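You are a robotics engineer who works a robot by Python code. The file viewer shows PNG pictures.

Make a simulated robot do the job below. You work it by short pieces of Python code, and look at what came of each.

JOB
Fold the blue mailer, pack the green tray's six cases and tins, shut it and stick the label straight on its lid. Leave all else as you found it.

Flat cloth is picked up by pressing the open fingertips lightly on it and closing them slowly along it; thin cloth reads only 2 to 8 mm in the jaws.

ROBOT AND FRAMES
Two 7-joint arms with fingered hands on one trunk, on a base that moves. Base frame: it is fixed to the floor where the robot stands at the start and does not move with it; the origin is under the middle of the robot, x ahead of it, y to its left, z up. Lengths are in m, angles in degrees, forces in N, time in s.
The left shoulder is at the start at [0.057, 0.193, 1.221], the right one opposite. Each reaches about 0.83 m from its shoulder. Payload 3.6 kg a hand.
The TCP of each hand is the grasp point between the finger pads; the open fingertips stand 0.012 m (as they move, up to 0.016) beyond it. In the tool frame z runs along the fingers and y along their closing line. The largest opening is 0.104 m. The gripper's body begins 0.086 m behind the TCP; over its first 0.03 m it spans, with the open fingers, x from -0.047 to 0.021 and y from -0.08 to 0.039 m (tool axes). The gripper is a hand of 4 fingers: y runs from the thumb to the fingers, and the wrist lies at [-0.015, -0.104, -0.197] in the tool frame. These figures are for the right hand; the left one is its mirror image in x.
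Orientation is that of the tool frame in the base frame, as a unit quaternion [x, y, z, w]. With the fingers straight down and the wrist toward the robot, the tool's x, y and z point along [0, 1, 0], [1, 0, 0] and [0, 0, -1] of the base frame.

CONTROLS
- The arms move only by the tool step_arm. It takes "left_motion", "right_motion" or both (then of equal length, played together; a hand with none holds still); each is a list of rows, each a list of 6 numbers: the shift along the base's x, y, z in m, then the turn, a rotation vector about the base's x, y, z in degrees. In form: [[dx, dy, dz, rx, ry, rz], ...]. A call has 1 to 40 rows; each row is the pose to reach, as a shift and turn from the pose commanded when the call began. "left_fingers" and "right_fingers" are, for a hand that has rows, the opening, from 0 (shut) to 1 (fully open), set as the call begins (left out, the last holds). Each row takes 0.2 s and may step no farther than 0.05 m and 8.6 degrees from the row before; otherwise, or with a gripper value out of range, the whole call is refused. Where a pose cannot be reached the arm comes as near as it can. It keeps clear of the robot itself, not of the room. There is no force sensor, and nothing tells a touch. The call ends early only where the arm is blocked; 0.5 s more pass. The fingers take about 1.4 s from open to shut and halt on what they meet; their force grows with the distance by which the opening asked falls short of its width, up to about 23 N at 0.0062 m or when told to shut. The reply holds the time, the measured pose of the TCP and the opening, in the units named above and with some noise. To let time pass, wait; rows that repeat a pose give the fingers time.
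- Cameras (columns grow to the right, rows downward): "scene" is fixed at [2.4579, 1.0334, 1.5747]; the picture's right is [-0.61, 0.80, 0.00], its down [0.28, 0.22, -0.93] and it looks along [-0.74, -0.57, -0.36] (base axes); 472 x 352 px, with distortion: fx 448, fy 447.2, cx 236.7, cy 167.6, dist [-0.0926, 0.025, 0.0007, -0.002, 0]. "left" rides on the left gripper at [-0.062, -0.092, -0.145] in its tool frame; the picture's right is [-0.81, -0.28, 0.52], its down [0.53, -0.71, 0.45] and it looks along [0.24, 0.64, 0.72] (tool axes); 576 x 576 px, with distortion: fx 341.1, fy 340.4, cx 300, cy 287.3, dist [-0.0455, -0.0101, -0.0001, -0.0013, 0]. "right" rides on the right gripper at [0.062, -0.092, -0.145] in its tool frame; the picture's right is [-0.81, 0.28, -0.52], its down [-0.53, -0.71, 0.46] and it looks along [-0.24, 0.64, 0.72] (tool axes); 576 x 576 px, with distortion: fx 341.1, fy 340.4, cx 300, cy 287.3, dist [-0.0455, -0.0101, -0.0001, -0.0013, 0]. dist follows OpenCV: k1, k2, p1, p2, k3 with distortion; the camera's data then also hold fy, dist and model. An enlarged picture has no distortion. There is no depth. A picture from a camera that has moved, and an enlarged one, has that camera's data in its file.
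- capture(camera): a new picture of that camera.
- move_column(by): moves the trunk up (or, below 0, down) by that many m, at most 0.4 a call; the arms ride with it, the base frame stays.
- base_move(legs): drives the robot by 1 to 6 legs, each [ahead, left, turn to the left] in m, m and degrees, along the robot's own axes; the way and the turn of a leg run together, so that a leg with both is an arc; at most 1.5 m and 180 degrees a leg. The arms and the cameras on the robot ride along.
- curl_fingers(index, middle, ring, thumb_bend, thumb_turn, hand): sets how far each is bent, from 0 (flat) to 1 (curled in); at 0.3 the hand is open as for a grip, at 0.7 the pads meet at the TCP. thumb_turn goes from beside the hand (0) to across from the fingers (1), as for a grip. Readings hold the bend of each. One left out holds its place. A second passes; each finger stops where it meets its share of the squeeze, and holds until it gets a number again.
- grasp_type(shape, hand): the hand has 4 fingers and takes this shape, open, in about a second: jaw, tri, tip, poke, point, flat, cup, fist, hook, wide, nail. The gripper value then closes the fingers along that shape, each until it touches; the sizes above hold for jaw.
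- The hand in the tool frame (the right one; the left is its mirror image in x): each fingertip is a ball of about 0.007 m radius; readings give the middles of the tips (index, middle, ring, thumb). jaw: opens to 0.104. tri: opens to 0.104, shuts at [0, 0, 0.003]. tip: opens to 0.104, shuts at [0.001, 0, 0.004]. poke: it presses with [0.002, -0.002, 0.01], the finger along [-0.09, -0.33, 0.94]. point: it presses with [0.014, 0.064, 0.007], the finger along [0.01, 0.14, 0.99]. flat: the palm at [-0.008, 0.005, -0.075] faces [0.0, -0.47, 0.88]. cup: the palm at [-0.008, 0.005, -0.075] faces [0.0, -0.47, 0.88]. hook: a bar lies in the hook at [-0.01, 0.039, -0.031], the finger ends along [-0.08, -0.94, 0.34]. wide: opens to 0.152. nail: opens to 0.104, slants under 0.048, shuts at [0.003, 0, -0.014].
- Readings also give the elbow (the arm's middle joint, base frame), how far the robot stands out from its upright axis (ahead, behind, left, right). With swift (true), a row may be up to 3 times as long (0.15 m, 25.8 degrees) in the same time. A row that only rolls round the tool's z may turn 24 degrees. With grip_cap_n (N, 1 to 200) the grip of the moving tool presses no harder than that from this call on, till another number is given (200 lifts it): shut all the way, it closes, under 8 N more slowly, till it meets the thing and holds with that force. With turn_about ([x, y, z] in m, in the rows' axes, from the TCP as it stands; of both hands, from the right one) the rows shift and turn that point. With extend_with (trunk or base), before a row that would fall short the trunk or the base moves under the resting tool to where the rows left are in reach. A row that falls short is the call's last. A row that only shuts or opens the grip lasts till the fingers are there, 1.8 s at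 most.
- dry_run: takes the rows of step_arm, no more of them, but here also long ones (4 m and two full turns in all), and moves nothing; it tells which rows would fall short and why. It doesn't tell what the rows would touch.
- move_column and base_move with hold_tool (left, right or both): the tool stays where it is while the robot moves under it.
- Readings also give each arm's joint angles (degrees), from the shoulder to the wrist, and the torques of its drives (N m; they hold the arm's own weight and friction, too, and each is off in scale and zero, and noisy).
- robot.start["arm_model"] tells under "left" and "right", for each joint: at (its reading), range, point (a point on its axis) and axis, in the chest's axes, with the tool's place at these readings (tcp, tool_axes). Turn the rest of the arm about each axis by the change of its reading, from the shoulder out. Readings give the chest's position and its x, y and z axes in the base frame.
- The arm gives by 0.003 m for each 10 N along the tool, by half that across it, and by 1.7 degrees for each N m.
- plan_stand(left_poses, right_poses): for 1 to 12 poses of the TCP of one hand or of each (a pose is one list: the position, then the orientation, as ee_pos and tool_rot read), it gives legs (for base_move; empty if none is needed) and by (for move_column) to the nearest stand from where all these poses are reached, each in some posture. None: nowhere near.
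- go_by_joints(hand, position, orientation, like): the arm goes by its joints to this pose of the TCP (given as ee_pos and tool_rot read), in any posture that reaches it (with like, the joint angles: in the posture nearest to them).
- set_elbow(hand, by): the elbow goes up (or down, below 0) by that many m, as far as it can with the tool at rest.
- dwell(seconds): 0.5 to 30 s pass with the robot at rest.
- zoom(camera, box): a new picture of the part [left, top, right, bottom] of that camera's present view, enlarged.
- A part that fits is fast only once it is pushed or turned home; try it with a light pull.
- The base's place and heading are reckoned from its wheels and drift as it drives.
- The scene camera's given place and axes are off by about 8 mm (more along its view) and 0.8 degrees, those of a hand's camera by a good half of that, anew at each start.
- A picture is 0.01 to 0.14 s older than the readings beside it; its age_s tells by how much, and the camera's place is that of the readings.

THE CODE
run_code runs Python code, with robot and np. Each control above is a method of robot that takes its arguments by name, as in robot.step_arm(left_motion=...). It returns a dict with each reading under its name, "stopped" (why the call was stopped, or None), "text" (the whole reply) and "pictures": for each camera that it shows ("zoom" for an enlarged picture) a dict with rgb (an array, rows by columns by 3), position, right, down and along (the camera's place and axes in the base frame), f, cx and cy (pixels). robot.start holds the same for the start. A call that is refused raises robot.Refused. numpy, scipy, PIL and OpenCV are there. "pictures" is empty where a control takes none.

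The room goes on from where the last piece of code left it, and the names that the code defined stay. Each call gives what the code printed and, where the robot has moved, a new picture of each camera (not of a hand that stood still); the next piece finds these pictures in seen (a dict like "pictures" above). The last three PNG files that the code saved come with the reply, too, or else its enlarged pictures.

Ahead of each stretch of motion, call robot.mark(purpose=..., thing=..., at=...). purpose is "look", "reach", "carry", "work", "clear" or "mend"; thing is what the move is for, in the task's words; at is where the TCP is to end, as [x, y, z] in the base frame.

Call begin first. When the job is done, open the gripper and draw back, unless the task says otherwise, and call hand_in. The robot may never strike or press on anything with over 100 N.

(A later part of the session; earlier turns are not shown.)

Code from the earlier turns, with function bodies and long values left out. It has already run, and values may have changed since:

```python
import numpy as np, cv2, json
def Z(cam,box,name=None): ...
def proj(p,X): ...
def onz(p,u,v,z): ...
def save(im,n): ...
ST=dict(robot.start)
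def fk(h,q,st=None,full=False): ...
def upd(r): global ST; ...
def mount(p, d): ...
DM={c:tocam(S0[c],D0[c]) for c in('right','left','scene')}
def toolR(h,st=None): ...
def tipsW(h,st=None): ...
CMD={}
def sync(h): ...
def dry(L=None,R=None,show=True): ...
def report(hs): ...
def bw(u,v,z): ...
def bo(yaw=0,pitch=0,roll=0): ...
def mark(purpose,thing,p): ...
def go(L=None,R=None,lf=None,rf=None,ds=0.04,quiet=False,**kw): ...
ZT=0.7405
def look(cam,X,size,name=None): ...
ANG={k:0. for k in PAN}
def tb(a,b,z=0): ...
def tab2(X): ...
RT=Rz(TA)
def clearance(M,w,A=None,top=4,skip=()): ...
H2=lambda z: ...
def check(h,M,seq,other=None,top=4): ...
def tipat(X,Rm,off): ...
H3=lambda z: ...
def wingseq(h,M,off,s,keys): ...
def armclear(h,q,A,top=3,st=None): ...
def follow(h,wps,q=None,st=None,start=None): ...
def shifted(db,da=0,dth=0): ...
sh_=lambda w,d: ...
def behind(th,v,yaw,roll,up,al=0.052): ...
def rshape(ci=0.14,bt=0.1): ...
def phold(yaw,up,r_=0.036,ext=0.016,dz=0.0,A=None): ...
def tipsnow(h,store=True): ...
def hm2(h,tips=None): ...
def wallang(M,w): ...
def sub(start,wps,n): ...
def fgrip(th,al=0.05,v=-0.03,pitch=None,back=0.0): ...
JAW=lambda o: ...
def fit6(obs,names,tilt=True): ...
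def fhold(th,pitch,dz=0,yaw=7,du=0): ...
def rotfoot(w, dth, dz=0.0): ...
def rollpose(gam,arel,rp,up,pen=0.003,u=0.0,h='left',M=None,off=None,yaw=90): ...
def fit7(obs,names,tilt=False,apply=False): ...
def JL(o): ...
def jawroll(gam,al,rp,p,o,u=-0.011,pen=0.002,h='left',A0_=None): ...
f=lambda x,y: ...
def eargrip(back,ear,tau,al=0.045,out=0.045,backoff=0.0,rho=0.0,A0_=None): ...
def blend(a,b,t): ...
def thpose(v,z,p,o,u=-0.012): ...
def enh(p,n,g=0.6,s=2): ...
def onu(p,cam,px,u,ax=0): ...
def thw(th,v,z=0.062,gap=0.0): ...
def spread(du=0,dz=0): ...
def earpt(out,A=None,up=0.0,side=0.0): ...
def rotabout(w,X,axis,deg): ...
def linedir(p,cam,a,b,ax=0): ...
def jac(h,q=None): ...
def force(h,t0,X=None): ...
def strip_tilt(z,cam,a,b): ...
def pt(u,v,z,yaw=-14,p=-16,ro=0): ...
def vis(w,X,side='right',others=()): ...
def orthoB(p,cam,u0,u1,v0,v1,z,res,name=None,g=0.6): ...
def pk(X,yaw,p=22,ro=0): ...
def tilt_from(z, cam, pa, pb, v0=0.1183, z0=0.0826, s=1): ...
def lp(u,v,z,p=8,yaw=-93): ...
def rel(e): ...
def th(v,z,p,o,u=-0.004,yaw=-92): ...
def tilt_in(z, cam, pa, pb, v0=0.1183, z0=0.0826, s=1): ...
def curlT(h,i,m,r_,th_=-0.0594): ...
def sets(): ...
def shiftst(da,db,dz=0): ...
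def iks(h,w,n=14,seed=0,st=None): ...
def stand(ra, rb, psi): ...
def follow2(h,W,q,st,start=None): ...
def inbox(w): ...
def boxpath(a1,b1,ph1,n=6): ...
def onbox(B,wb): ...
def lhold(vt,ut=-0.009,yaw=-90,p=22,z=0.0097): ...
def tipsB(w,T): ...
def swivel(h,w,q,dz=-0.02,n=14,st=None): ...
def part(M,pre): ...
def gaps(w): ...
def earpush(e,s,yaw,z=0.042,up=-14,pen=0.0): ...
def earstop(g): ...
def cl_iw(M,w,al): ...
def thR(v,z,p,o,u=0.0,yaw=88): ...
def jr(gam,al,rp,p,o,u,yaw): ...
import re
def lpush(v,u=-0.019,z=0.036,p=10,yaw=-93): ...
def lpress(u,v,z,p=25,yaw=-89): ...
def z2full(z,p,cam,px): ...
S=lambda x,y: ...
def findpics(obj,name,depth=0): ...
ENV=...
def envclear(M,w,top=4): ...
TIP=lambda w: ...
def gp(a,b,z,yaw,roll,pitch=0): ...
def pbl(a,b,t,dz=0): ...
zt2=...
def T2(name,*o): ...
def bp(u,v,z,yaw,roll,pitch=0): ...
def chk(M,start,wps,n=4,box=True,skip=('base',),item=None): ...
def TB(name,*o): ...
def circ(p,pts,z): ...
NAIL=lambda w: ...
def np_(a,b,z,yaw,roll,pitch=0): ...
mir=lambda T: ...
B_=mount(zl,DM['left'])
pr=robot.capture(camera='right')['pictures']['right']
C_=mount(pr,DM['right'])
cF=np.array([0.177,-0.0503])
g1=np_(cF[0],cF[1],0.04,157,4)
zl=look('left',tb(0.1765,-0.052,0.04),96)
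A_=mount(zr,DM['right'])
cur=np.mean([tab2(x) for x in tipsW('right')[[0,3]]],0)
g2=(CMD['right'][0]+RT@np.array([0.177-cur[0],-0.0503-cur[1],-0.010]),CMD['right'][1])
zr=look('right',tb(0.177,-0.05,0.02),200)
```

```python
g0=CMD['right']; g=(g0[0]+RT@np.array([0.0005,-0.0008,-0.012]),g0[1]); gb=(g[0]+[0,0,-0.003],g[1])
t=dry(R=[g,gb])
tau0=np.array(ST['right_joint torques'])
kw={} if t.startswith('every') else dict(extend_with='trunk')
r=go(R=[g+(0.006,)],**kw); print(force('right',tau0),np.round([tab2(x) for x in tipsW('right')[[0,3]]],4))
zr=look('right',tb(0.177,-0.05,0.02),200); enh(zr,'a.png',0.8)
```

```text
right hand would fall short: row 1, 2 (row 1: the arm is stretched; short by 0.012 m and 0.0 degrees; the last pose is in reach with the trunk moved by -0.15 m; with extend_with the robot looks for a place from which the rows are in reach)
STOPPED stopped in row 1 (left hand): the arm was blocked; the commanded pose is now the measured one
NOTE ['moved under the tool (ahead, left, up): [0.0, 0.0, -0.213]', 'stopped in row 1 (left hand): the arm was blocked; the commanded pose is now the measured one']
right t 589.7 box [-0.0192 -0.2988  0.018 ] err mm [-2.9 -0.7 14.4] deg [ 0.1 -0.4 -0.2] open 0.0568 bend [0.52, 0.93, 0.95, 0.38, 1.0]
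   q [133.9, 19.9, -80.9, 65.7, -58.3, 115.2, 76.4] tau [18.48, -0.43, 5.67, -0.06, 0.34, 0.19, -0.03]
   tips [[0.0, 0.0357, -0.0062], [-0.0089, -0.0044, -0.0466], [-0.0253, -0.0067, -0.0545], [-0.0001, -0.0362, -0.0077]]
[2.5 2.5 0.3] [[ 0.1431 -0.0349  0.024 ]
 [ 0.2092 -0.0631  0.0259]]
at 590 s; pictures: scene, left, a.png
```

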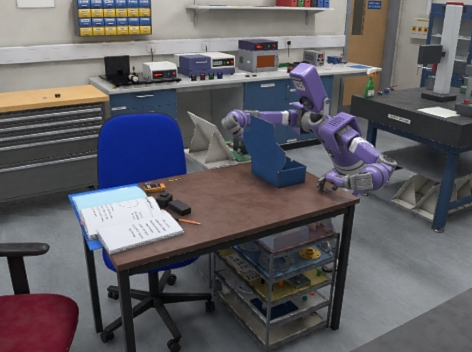

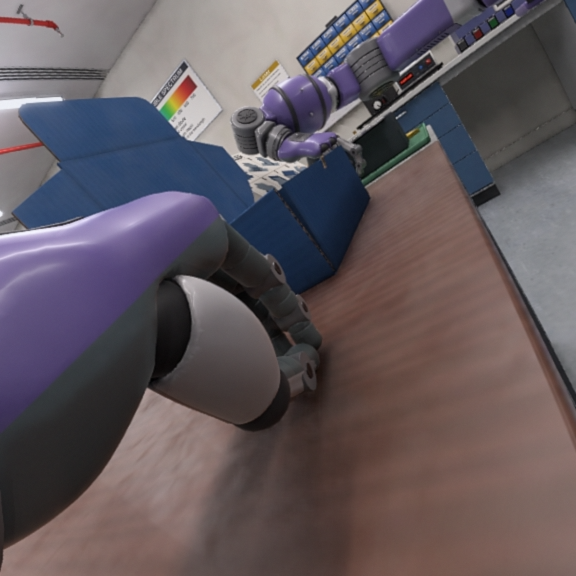

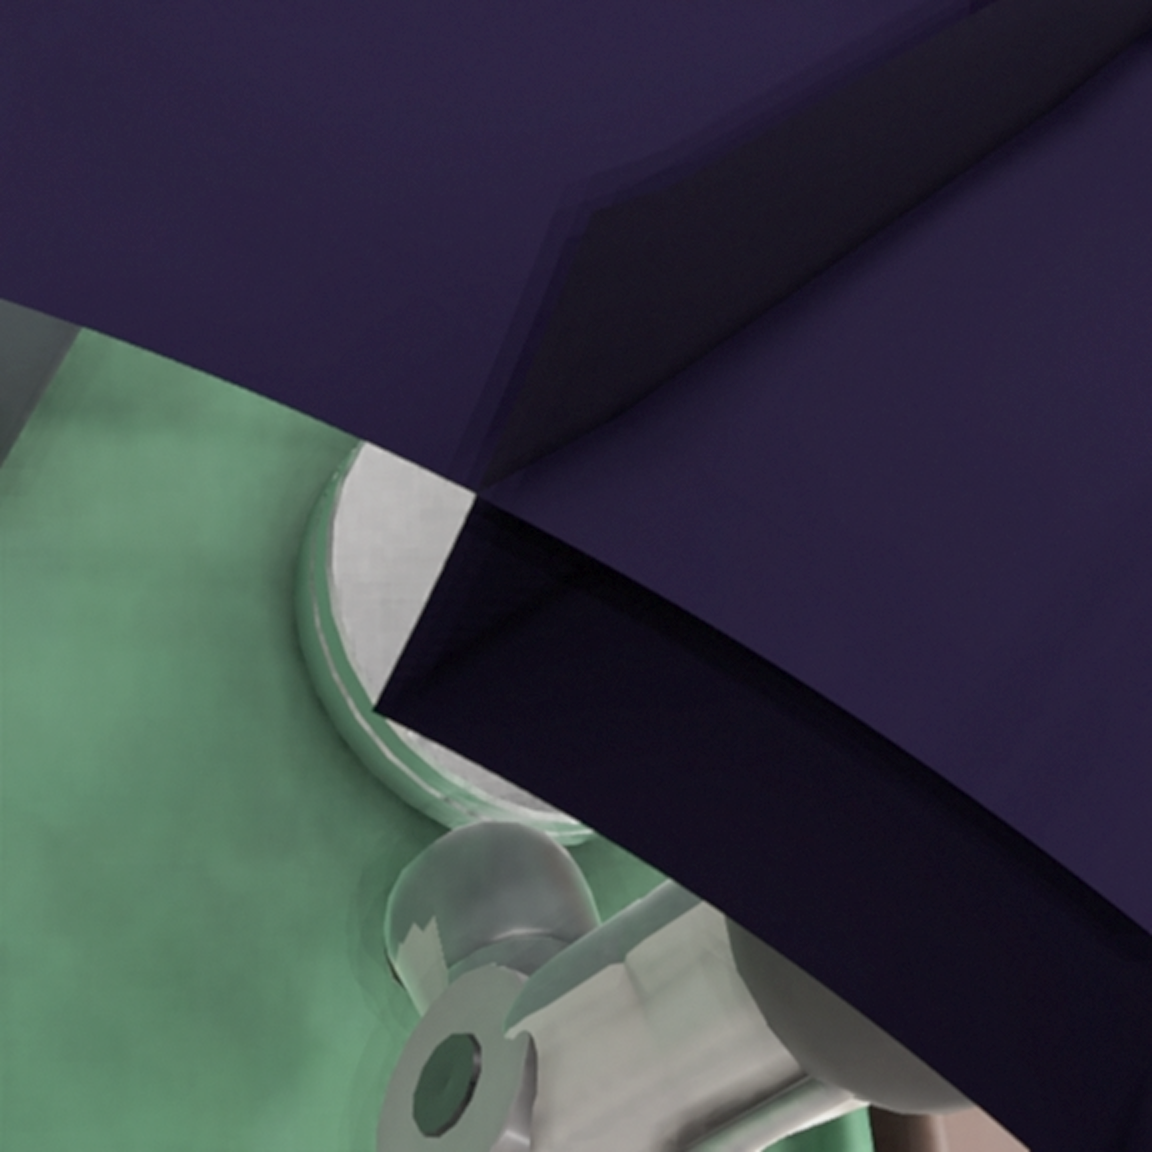

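```python
print(r['text'])
sync('left'); sync('right')
print(np.round([tab2(x) for x in tipsW('left')],4))
for h in('left','right'):
    P_=fk(h,ST[h+'_joint angles'],None,full=True)[2]; print(h,np.round([tab2(p) for p in P_[[1,3,5]]],3).tolist())
z=look('scene',tb(0.0,0.3,0.1),170,'a.png'); enh(z,'a.png',0.8)
```

```text
time: 589.7
left_ee_pos: [0.7132, 0.2003, 0.7456]
left_tool_rot: [0.956, -0.045, -0.002, 0.291]
left_opening: 0.0144
left_shape: jaw
left_bend: [0.67, 0.65, 0.68, 0.8, 1.0]
left_fingertips: [[-0.0063, 0.0118, 0.0035], [0.0108, 0.0139, 0.0025], [0.027, 0.0121, 0.0002], [-0.0009, 0.0009, -0.0036]]
left_joint angles: [13.2, 72.8, 41.2, 77.2, -35.7, 93.7, 94.3]
left_joint torques: [0.3, 11.87, 2.96, 1.56, -1.09, 0.25, -0.11]
left_elbow: [0.4568, 0.3824, 0.8304]
right_ee_pos: [0.5821, -0.3282, 0.7585]
right_tool_rot: [-0.378, 0.925, -0.015, -0.029]
right_opening: 0.0568
right_shape: nail
right_bend: [0.52, 0.93, 0.95, 0.38, 1.0]
right_fingertips: [[0.0, 0.0357, -0.0062], [-0.0089, -0.0044, -0.0466], [-0.0253, -0.0067, -0.0545], [-0.0001, -0.0362, -0.0077]]
right_joint angles: [133.9, 19.9, -80.9, 65.7, -58.3, 115.2, 76.4]
right_joint torques: [18.48, -0.43, 5.67, -0.06, 0.34, 0.19, -0.03]
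right_elbow: [0.3972, -0.4485, 0.9093]
right joints allow a turn about the tool's z of: [90.0, -250.0]
moved under the tool (ahead, left, up): [0.0, 0.0, -0.213]
trunk travel left (down, up): [-0.138, 0.398]
robot x, y, heading: [0.1354, -0.0108, -26.8]
stands out: [0.711, 0.3, 0.694, 0.344]
chest position: [0.2338, -0.0642, 0.9154]
chest axes: [[0.6539, -0.3282, -0.6817], [0.4489, 0.8936, 0.0003], [0.6091, -0.3062, 0.7316]]
stopped in row 1 (left hand): the arm was blocked; the commanded pose is now the measured one
[[0.0939 0.4762 0.0086]
 [0.1106 0.4801 0.011 ]
 [0.1252 0.4876 0.0123]
 [0.0952 0.4902 0.0086]]
left [[-0.217, 0.254, 0.161], [-0.212, 0.558, 0.086], [0.05, 0.68, 0.11]]
right [[-0.247, -0.13, 0.161], [0.049, -0.232, 0.171], [0.283, -0.067, 0.214]]
at 590 s; pictures: a.png
```

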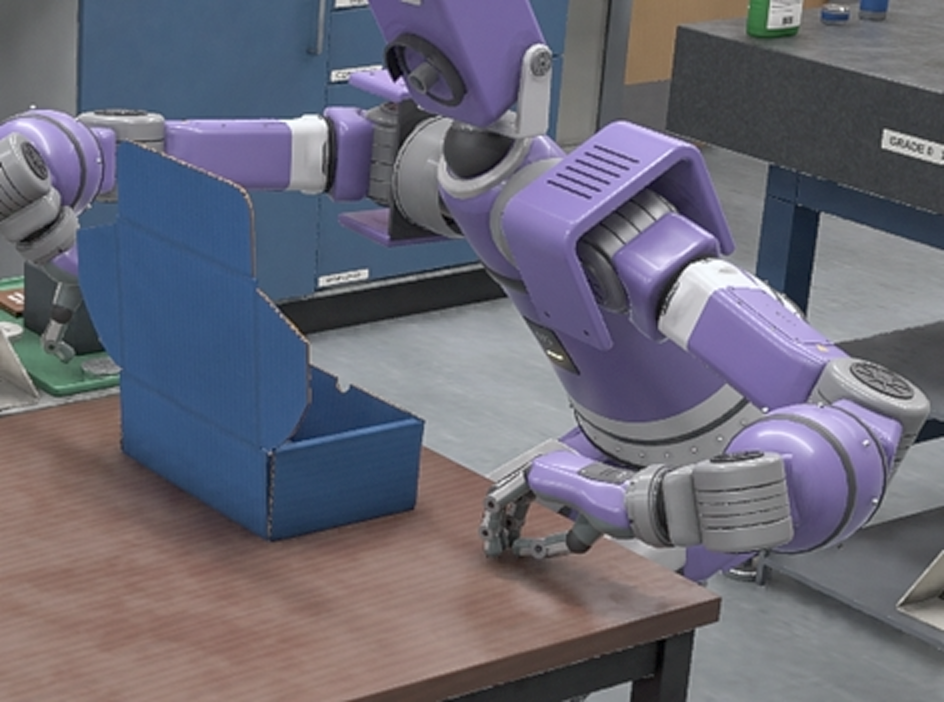

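```python
wl=(CMD['left'][0]+[0,0,0.04],CMD['left'][1])
mark('mend','left hand off the table',wl[0]+[0,0,0.16])
r=go(L=[wl+(0.02,)],quiet=True)
r=upd(robot.move_column(by=0.16,hold_tool='right')); print(r.get('stopped'),[l for l in r['text'].split('\n') if not re.match(r'^(time|left_|right_|robot x|stands out|chest |left joints allow|right joints allow)',l)])
sync('left'); sync('right'); report(['left','right'])
print(np.round([tab2(x) for x in tipsW('right')[[0,3]]],4))
zr=look('right',tb(0.177,-0.05,0.02),200); enh(zr,'a.png',0.8)
```

```text
None ['trunk travel left (down, up): [-0.298, 0.238]']
left t 593.8 box [-0.0881  0.2414  0.1973] err mm [0. 0. 0.] deg [0. 0. 0.] open 0.0155 bend [0.64, 0.64, 0.64, 0.64, 1.0]
   q [13.9, 83.2, 25.6, 71.5, -27.3, 90.2, 91.7] tau [5.05, 15.52, 7.01, 0.67, 0.87, 0.04, 0.08]
   tips [[-0.006, 0.0146, 0.0045], [0.0113, 0.016, 0.0044], [0.0268, 0.0148, 0.0004], [-0.0002, -0.0167, 0.0028]]
right t 593.8 box [-0.0187 -0.2982  0.0152] err mm [0. 0. 0.] deg [0. 0. 0.] open 0.0568 bend [0.52, 0.93, 0.95, 0.38, 1.0]
   q [113.0, 8.6, -90.7, 39.4, -69.1, 106.0, 52.9] tau [20.74, 0.15, 4.41, 0.58, 0.35, 0.55, 0.05]
   tips [[0.0, 0.0357, -0.0062], [-0.0089, -0.0044, -0.0466], [-0.0253, -0.0067, -0.0545], [-0.0001, -0.0362, -0.0077]]
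[[ 0.1436 -0.0343  0.0212]
 [ 0.2098 -0.0624  0.0231]]
at 594 s; pictures: scene, right, left, a.png
```

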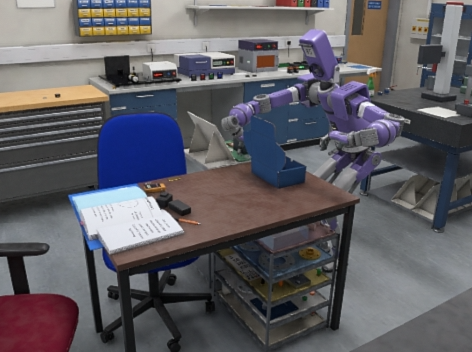

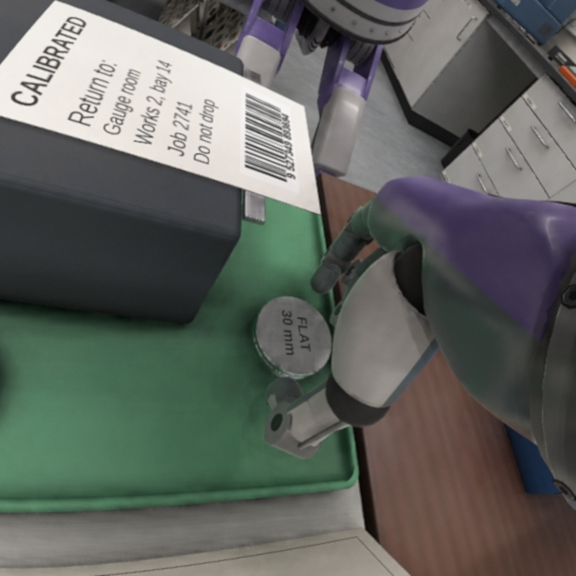

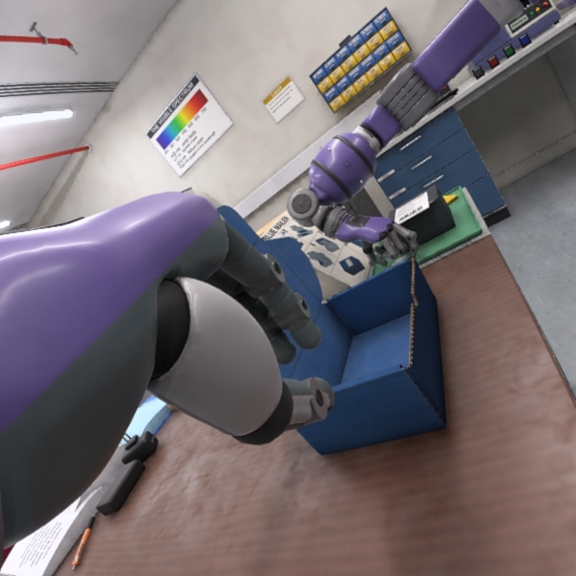

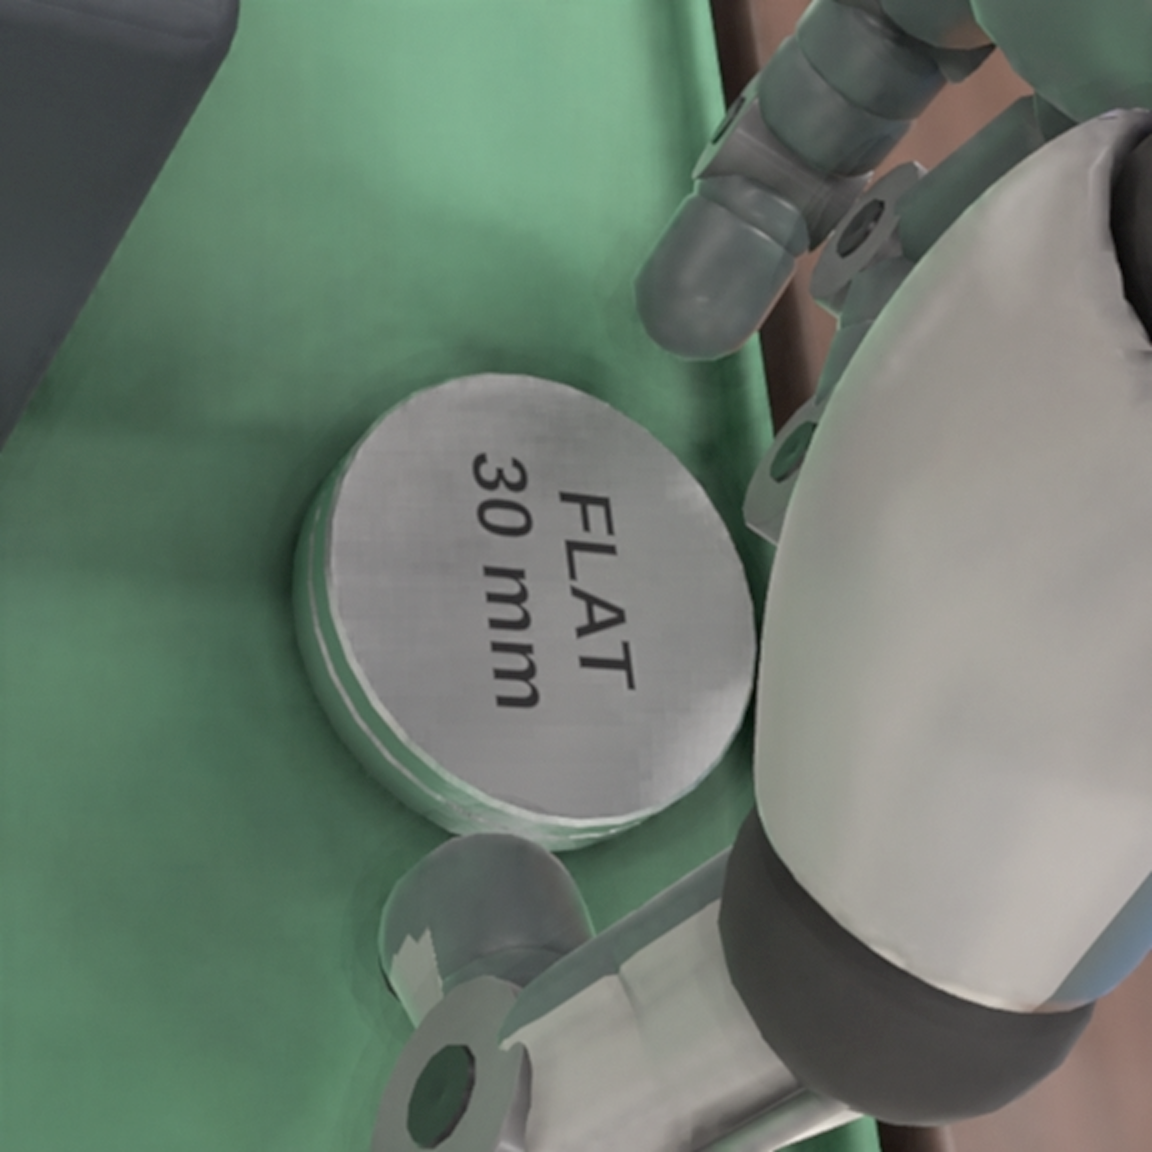

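```python
A_=mount(zr,DM['right'])
def pic_tool(p,cam='right'):
    # tool pose implied by a picture's camera data
    s=1 if cam=='right' else -1; Rt=toolR(cam); return np.array(p['position'])-Rt@np.array([0.062*s,-0.092,-0.145]),Rt
pt,Rt=pic_tool(zr); T_=np.array(ST['right_fingertips'])[[0,3]]@Rt.T+pt
print('tips px',np.round(proj(A_,T_)*2),np.round([tab2(x) for x in T_],4))
c,_=circ(A_,[(495,374),(410,394),(345,470),(330,570),(365,690),(450,775),(580,817),(690,780),(755,650),(715,510),(620,415)],0.014); print(c,_)
print('tin in tool',np.round(Rt.T@(tb(c[0],c[1],0.014)-pt),4))
```

```text
tips px [[692. 295.]
 [486. 918.]] [[ 0.1438 -0.0347  0.0211]
 [ 0.2099 -0.0627  0.023 ]]
[ 0.1756 -0.05    0.0226] [-0.   0.2 -0.1 -0.2  0.4 -0.  -0.2 -0.2  0.4  0.1 -0.3]
tin in tool [0.0011 0.0004 0.0012]
at 594 s; pictures: none, as the robot has not moved
```

```python
g0=CMD['right']; g=(g0[0]+RT@np.array([-0.0008,-0.0018,-0.0115]),g0[1]); gb=(g[0]+[0,0,-0.003],g[1])
t=dry(R=[g,gb])
if t.startswith('every'):
    mark('reach','FLAT tin',gb[0])
    tau0=np.array(ST['right_joint torques'])
    r=go(R=[g+(0.006,)],quiet=True); F=force('right',tau0); print(F,np.round([tab2(x) for x in tipsW('right')[[0,3]]],4))
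    if F[2]<-5: gb=(g[0]+[0,0,-0.002],g[1])
    r=go(R=[gb+(0.0015,)]+[gb]*3,rf=0,grip_cap_n=6); print(force('right',tau0),np.round([tab2(x) for x in tipsW('right')[[0,3]]],4))
    zr=look('right',tb(0.177,-0.05,0.012),200); enh(zr,'a.png',0.8)
```

```text
every row is in reach
[-1.   0.4 -3.3] [[ 0.1448 -0.0357  0.0118]
 [ 0.211  -0.0637  0.0138]]
right t 596.0 box [-0.0185 -0.3005  0.0034] err mm [ 1.  -0.5  2.7] deg [0. 0. 0.] open 0.0406 bend [0.65, 0.96, 0.98, 0.43, 1.0]
   q [111.9, 8.3, -91.1, 38.2, -69.7, 105.2, 51.6] tau [19.65, -0.51, 3.95, 0.06, 0.31, 0.52, -0.02]
   tips [[0.0001, 0.0269, -0.0133], [-0.0091, -0.0045, -0.0519], [-0.0251, -0.0069, -0.0603], [0.001, -0.0283, -0.016]]
[-0.   0.6 -2.4] [[ 0.152  -0.0397  0.0165]
 [ 0.2025 -0.0621  0.0196]]
at 596 s; pictures: scene, right, a.png
```

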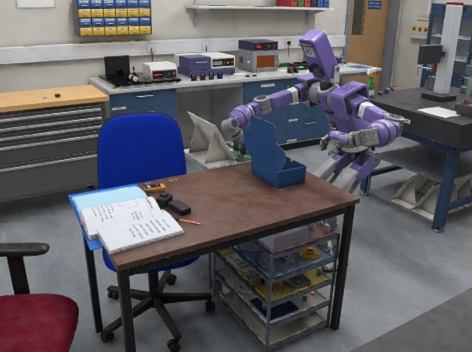

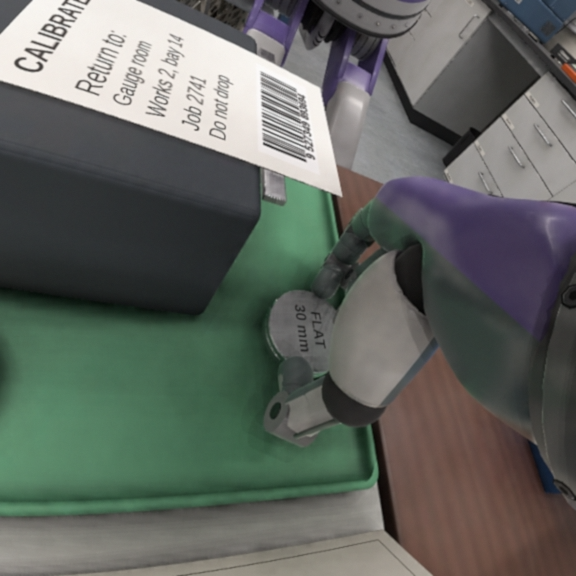

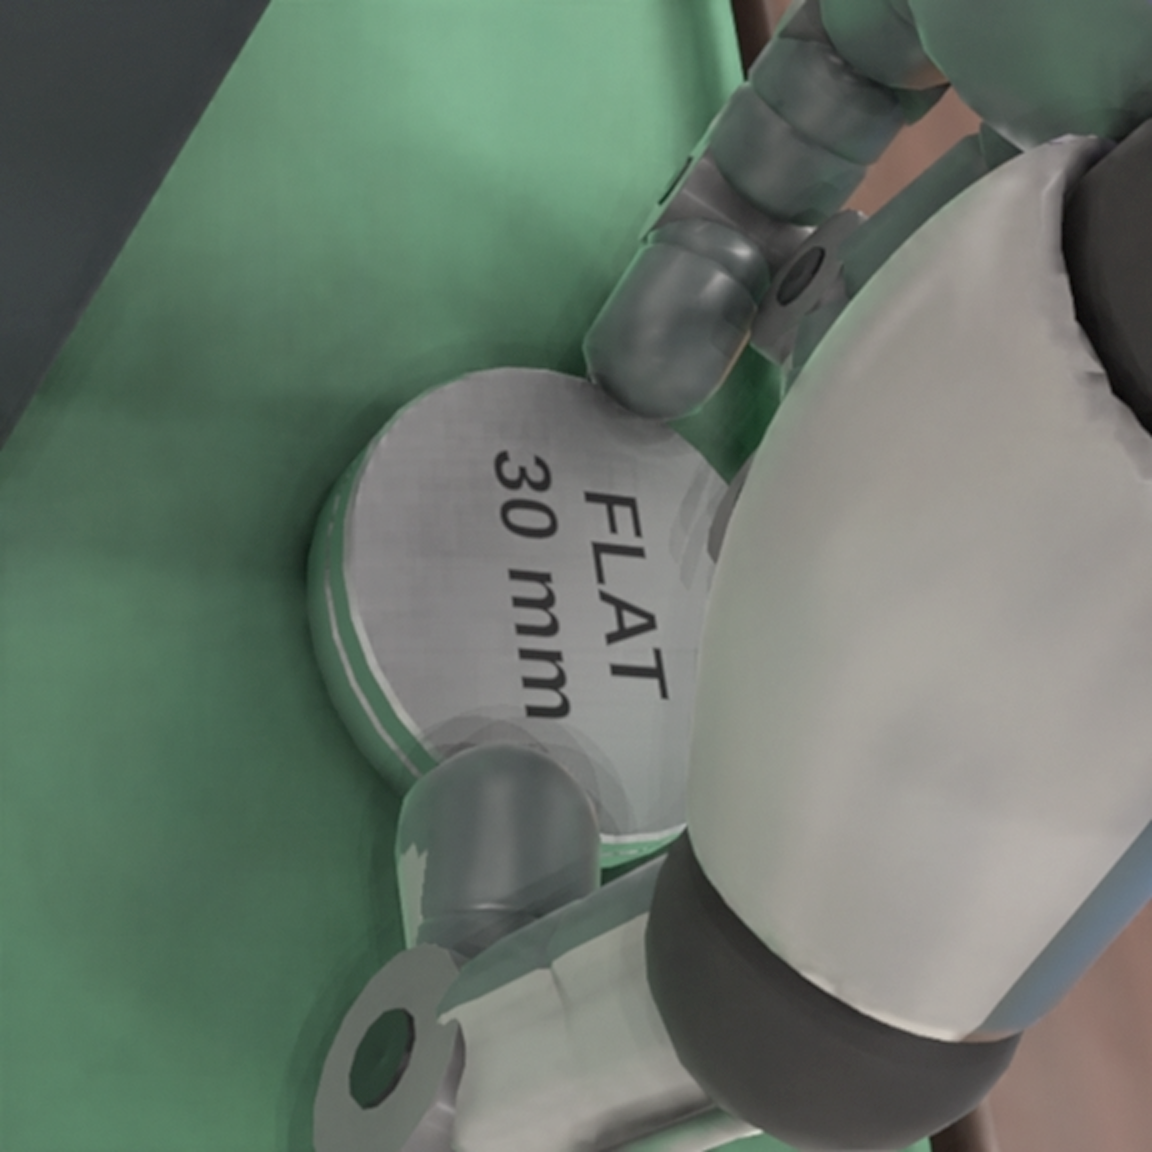

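```python
A_=mount(zr,DM['right']); pt,Rt=pic_tool(zr)
pts=[(515,367),(430,388),(365,460),(345,565),(375,680),(415,742),(620,833),(685,824),(722,470),(575,376)]
for z_ in(0.014,0.017,0.020): print(z_,circ(A_,pts,z_))
T_=np.array(ST['right_fingertips'])[[0,3]]@Rt.T+pt; print('tips px',np.round(proj(A_,T_)*2),np.round([tab2(x) for x in T_],4))
zs=look('scene',tb(0.177,-0.05,0.02),79); enh(zs,'b.png',0.8)
zl=look('left',tb(0.1765,-0.052,0.02),96); enh(zl,'c.png',0.8)
```

```text
0.014 (array([ 0.1793, -0.0511,  0.0228]), array([-0.1, -0.1, -0.2, -0.1,  0.3,  0.5, -0.5, -0.2,  0.5, -0.2]))
0.017 (array([ 0.1808, -0.053 ,  0.0223]), array([-0.1, -0.1, -0.2, -0.1,  0.3,  0.5, -0.5, -0.2,  0.5, -0.1]))
0.02 (array([ 0.1824, -0.0548,  0.0218]), array([-0.1, -0.1, -0.2, -0.1,  0.3,  0.5, -0.5, -0.2,  0.5, -0.1]))
tips px [[663. 349.]
 [511. 822.]] [[ 0.1528 -0.0398  0.0159]
 [ 0.2033 -0.0622  0.0189]]
at 596 s; pictures: b.png, c.png
```

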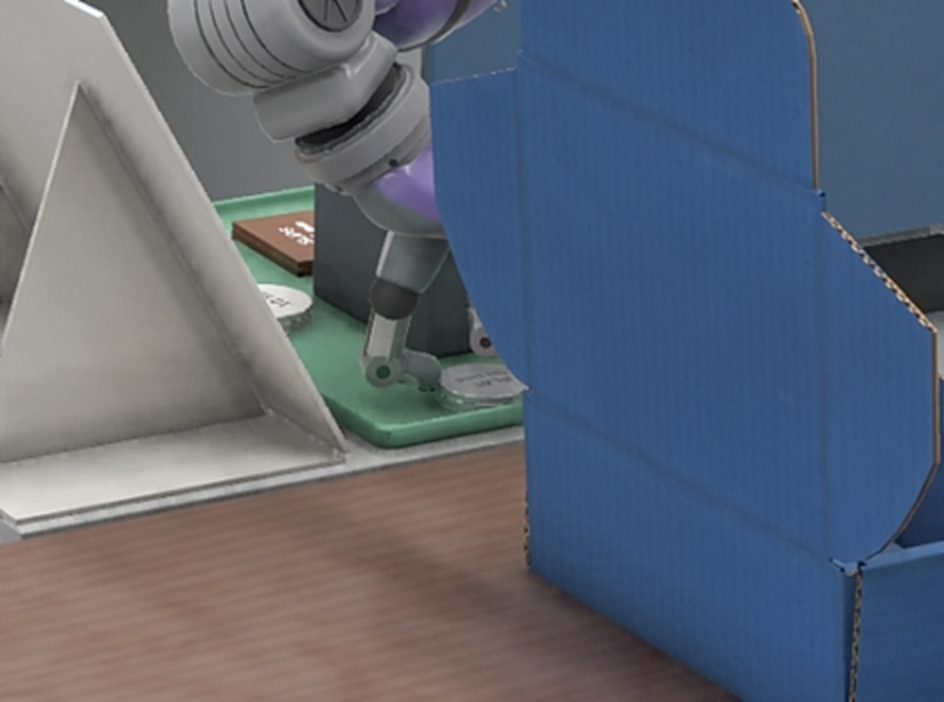

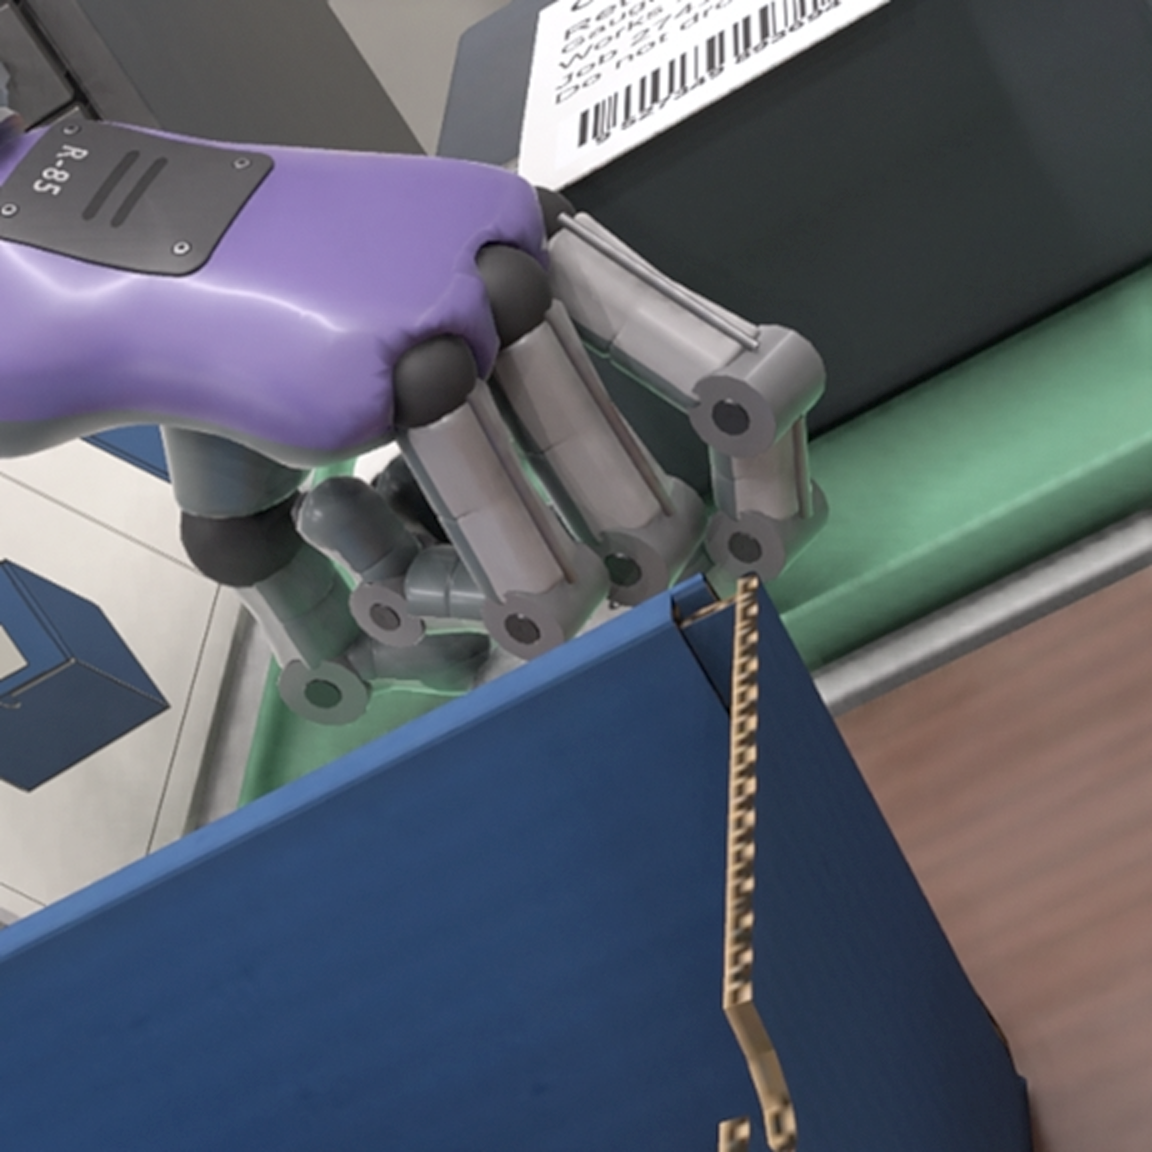

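```python
g0=CMD['right']; X=np.mean(tipsW('right')[[0,3]],0)
g1=rotabout(g0,X,-g0[1][:,0],2.0)
for nm,w in(('now',g0),('rot',g1)): print(nm,np.round([tab2(w[0]+w[1]@t) for t in np.array(ST['right_fingertips'])[[0,3]]],4))
```

```text
now [[ 0.151  -0.0392  0.0138]
 [ 0.2015 -0.0616  0.0169]]
rot [[ 0.1509 -0.0391  0.0148]
 [ 0.2014 -0.0616  0.016 ]]
at 596 s; pictures: none, as the robot has not moved
```

```python
g1=(g1[0]+RT@np.array([0.001,0,-0.0035]),g1[1])
print(envclear(hm2('right',ST['right_fingertips']),g1))
mark('mend','FLAT tin: grip lower',g1[0])
r=go(R=[g0,g1+(0.002,)],rf=0.51,quiet=True); print(force('right',tau0),ST['right_fingertips'],np.round([tab2(x) for x in tipsW('right')[[0,3]]],4))
r=go(R=[g1],rf=0,grip_cap_n=5); print(force('right',tau0),np.round([tab2(x) for x in tipsW('right')[[0,3]]],4))
zr=look('right',tb(0.177,-0.05,0.012),200); enh(zr,'a.png',0.8)
zs=look('scene',tb(0.177,-0.05,0.02),79); enh(zs,'b.png',0.8)
```

```text
[(1, 'rimL', 'index6'), (12, 'label', 'palm'), (17, 'easel', 'wrist'), (19, 'rimB', 'thumb5')]
[ 0.   1.8 -7.8] [[-0.0005, 0.0336, -0.0097], [-0.0083, -0.0047, -0.0485], [-0.0248, -0.0064, -0.0548], [0.0013, -0.0337, -0.0119]] [[ 0.1479 -0.0365  0.013 ]
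 [ 0.209  -0.0648  0.0136]]
right t 598.7 box [-0.0189 -0.2995 -0.0012] err mm [0.2 0.2 1.5] deg [-0.1 -0.1 -0.1] open 0.0417 bend [0.64, 0.93, 0.95, 0.41, 1.0]
   q [111.3, 5.1, -91.3, 31.2, -69.5, 107.3, 48.2] tau [20.12, -0.79, 3.58, 0.01, 0.32, 0.67, -0.02]
   tips [[0.0022, 0.0279, -0.0133], [-0.0083, -0.0047, -0.0485], [-0.0248, -0.0064, -0.0548], [0.0018, -0.0288, -0.0142]]
[-0.4  0.6 -1.5] [[ 0.1503 -0.0404  0.013 ]
 [ 0.2026 -0.0625  0.0123]]
at 599 s; pictures: scene, right, a.png, b.png
```

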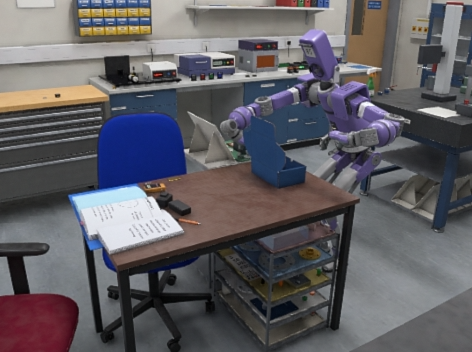

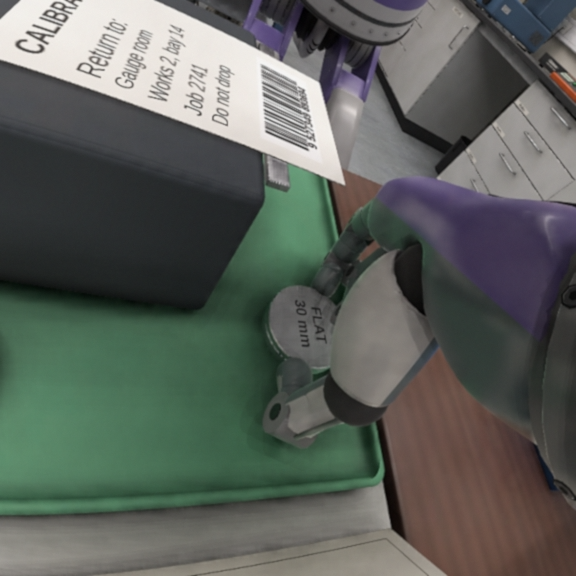

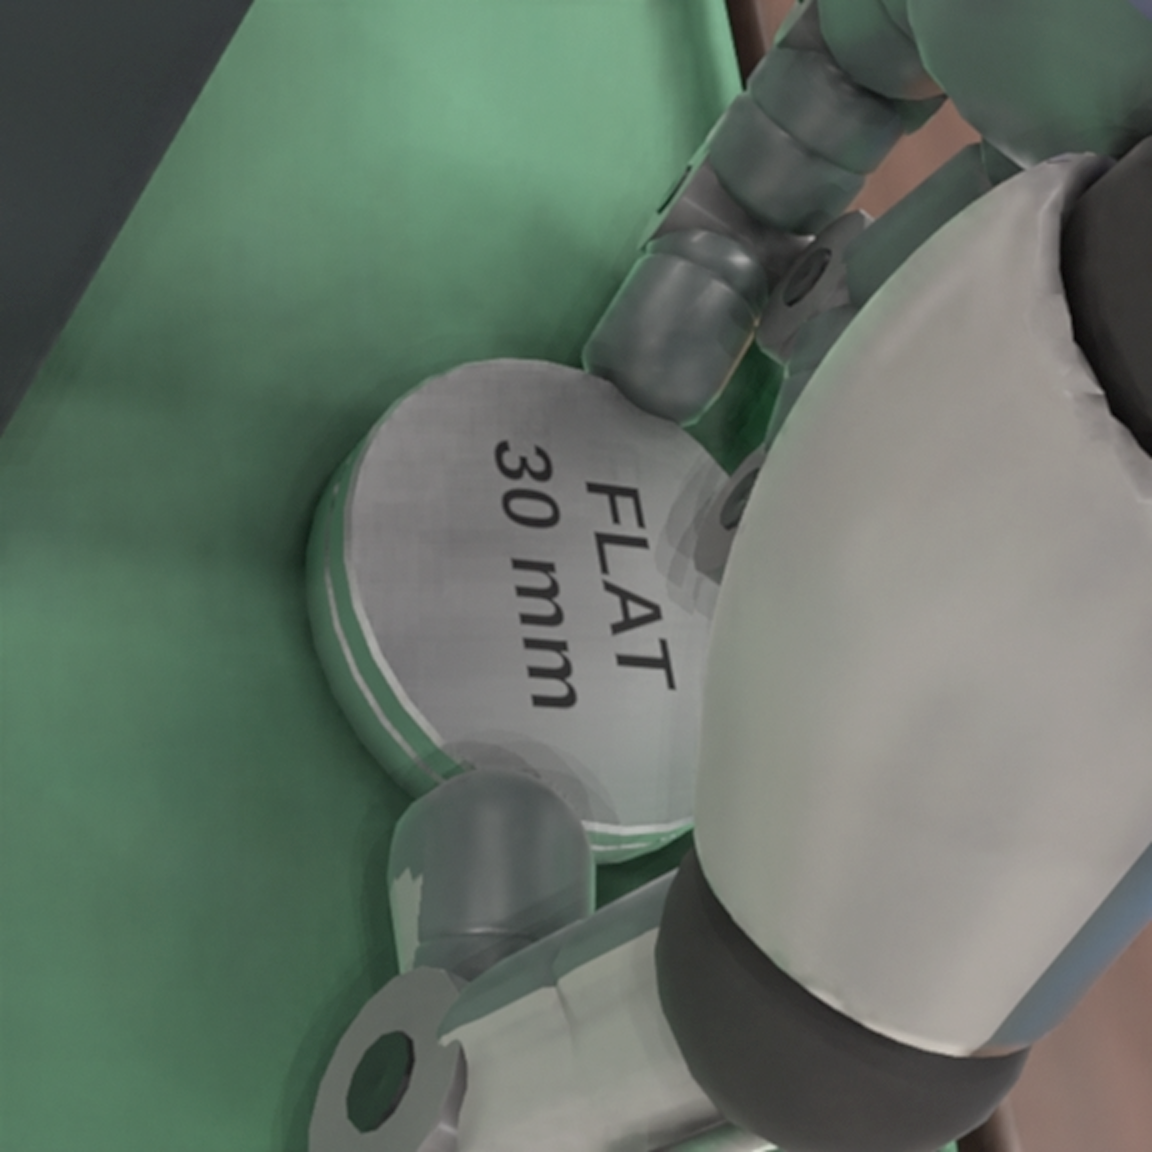

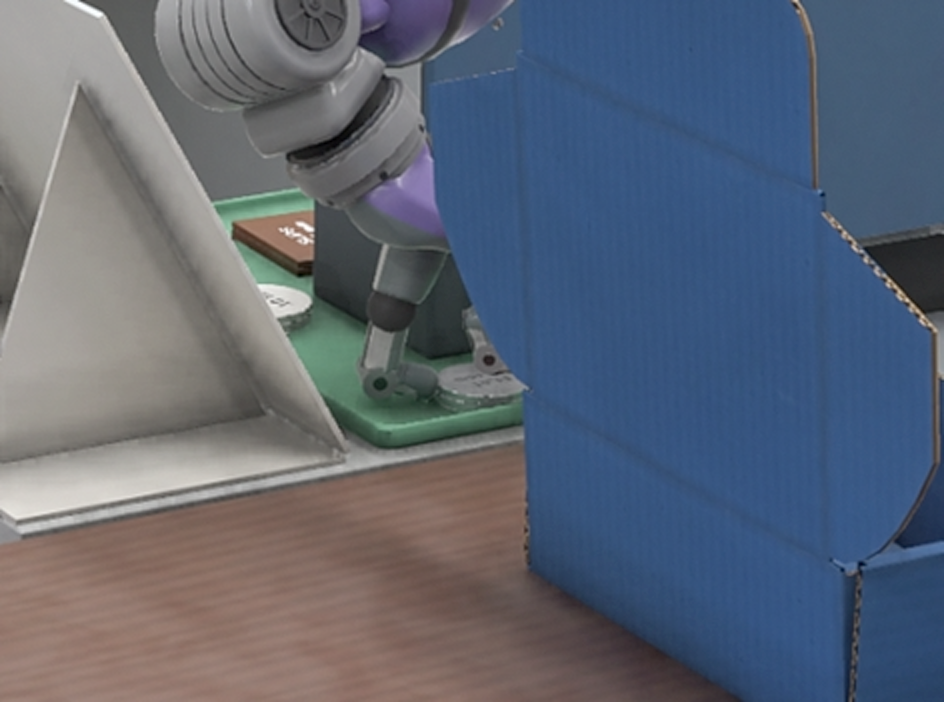

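```python
def zfix(box=[190,240,400,450]): return Z('right',box)
za=zfix()
g=CMD['right']; w1=(g[0]+[0,0,0.024],g[1])
mark('carry','FLAT tin',bw(0.0,-0.04,0.0))
r=go(R=[w1+(0.008,)])
zb_=zfix(); save(np.hstack([za['rgb'],zb_['rgb']]),'a.png')
zs=look('scene',tb(0.177,-0.05,0.02),79); enh(zs,'b.png',0.8)
M=hm2('right',ST['right_fingertips'])
def nb(u,v,z,yaw,roll=0,pitch=2): return tipat(bw(u,v,z),bo(yaw,pitch,roll),np.mean(np.array(ST['right_fingertips'])[[0,3]],0))
for u,v,y in[(0.0,-0.05,150),(0.01,-0.055,160),(0.0,-0.035,120),(0.02,-0.03,90),(0.015,-0.035,100),(-0.03,-0.03,90)]:
    w=nb(u,v,0.0105,y,3); print(u,v,y,clearance(M,w,ANG,4,skip=('base',)))
```

```text
right t 599.9 box [-0.0174 -0.3002  0.0234] err mm [ 1.7 -0.5  2.1] deg [-0.1 -0.1 -0.1] open 0.0418 bend [0.63, 0.99, 1.0, 0.43, 1.0]
   q [113.4, 7.0, -90.3, 35.2, -68.5, 108.7, 51.1] tau [20.74, -0.79, 3.99, 0.18, 0.39, 0.64, -0.02]
   tips [[0.0012, 0.0282, -0.0138], [-0.0091, -0.0033, -0.0561], [-0.0246, -0.0045, -0.0641], [0.0008, -0.028, -0.0154]]
0.0 -0.05 150 [(-42.7, 'lid', 'wrist'), (-27.8, 'dfR', 'wrist'), (-11.7, 'tuck', 'wrist'), (3.3, 'table', 'thumbT')]
0.01 -0.055 160 [(-33.8, 'lid', 'ringw'), (-17.5, 'dfR', 'cam'), (-7.2, 'tuck', 'wrist'), (3.3, 'table', 'thumbT')]
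0.0 -0.035 120 [(-39.4, 'dfR', 'wrist'), (-36.3, 'lid', 'wrist'), (-4.7, 'tuck', 'wrist'), (3.3, 'table', 'thumbT')]
0.02 -0.03 90 [(-7.9, 'dfR', 'wrist'), (2.5, 'lid', 'wrist'), (3.3, 'table', 'thumbT'), (7.5, 'stR', 'ringw')]
0.015 -0.035 100 [(-21.6, 'dfR', 'wrist'), (-8.8, 'lid', 'wrist'), (3.3, 'table', 'thumbT'), (7.4, 'stR', 'ringw')]
-0.03 -0.03 90 [(3.3, 'table', 'thumbT'), (7.5, 'stR', 'ringw'), (8.2, 'iwR', 'ringw'), (11.3, 'owR', 'ringw')]
at 600 s; pictures: scene, right, a.png, b.png
```

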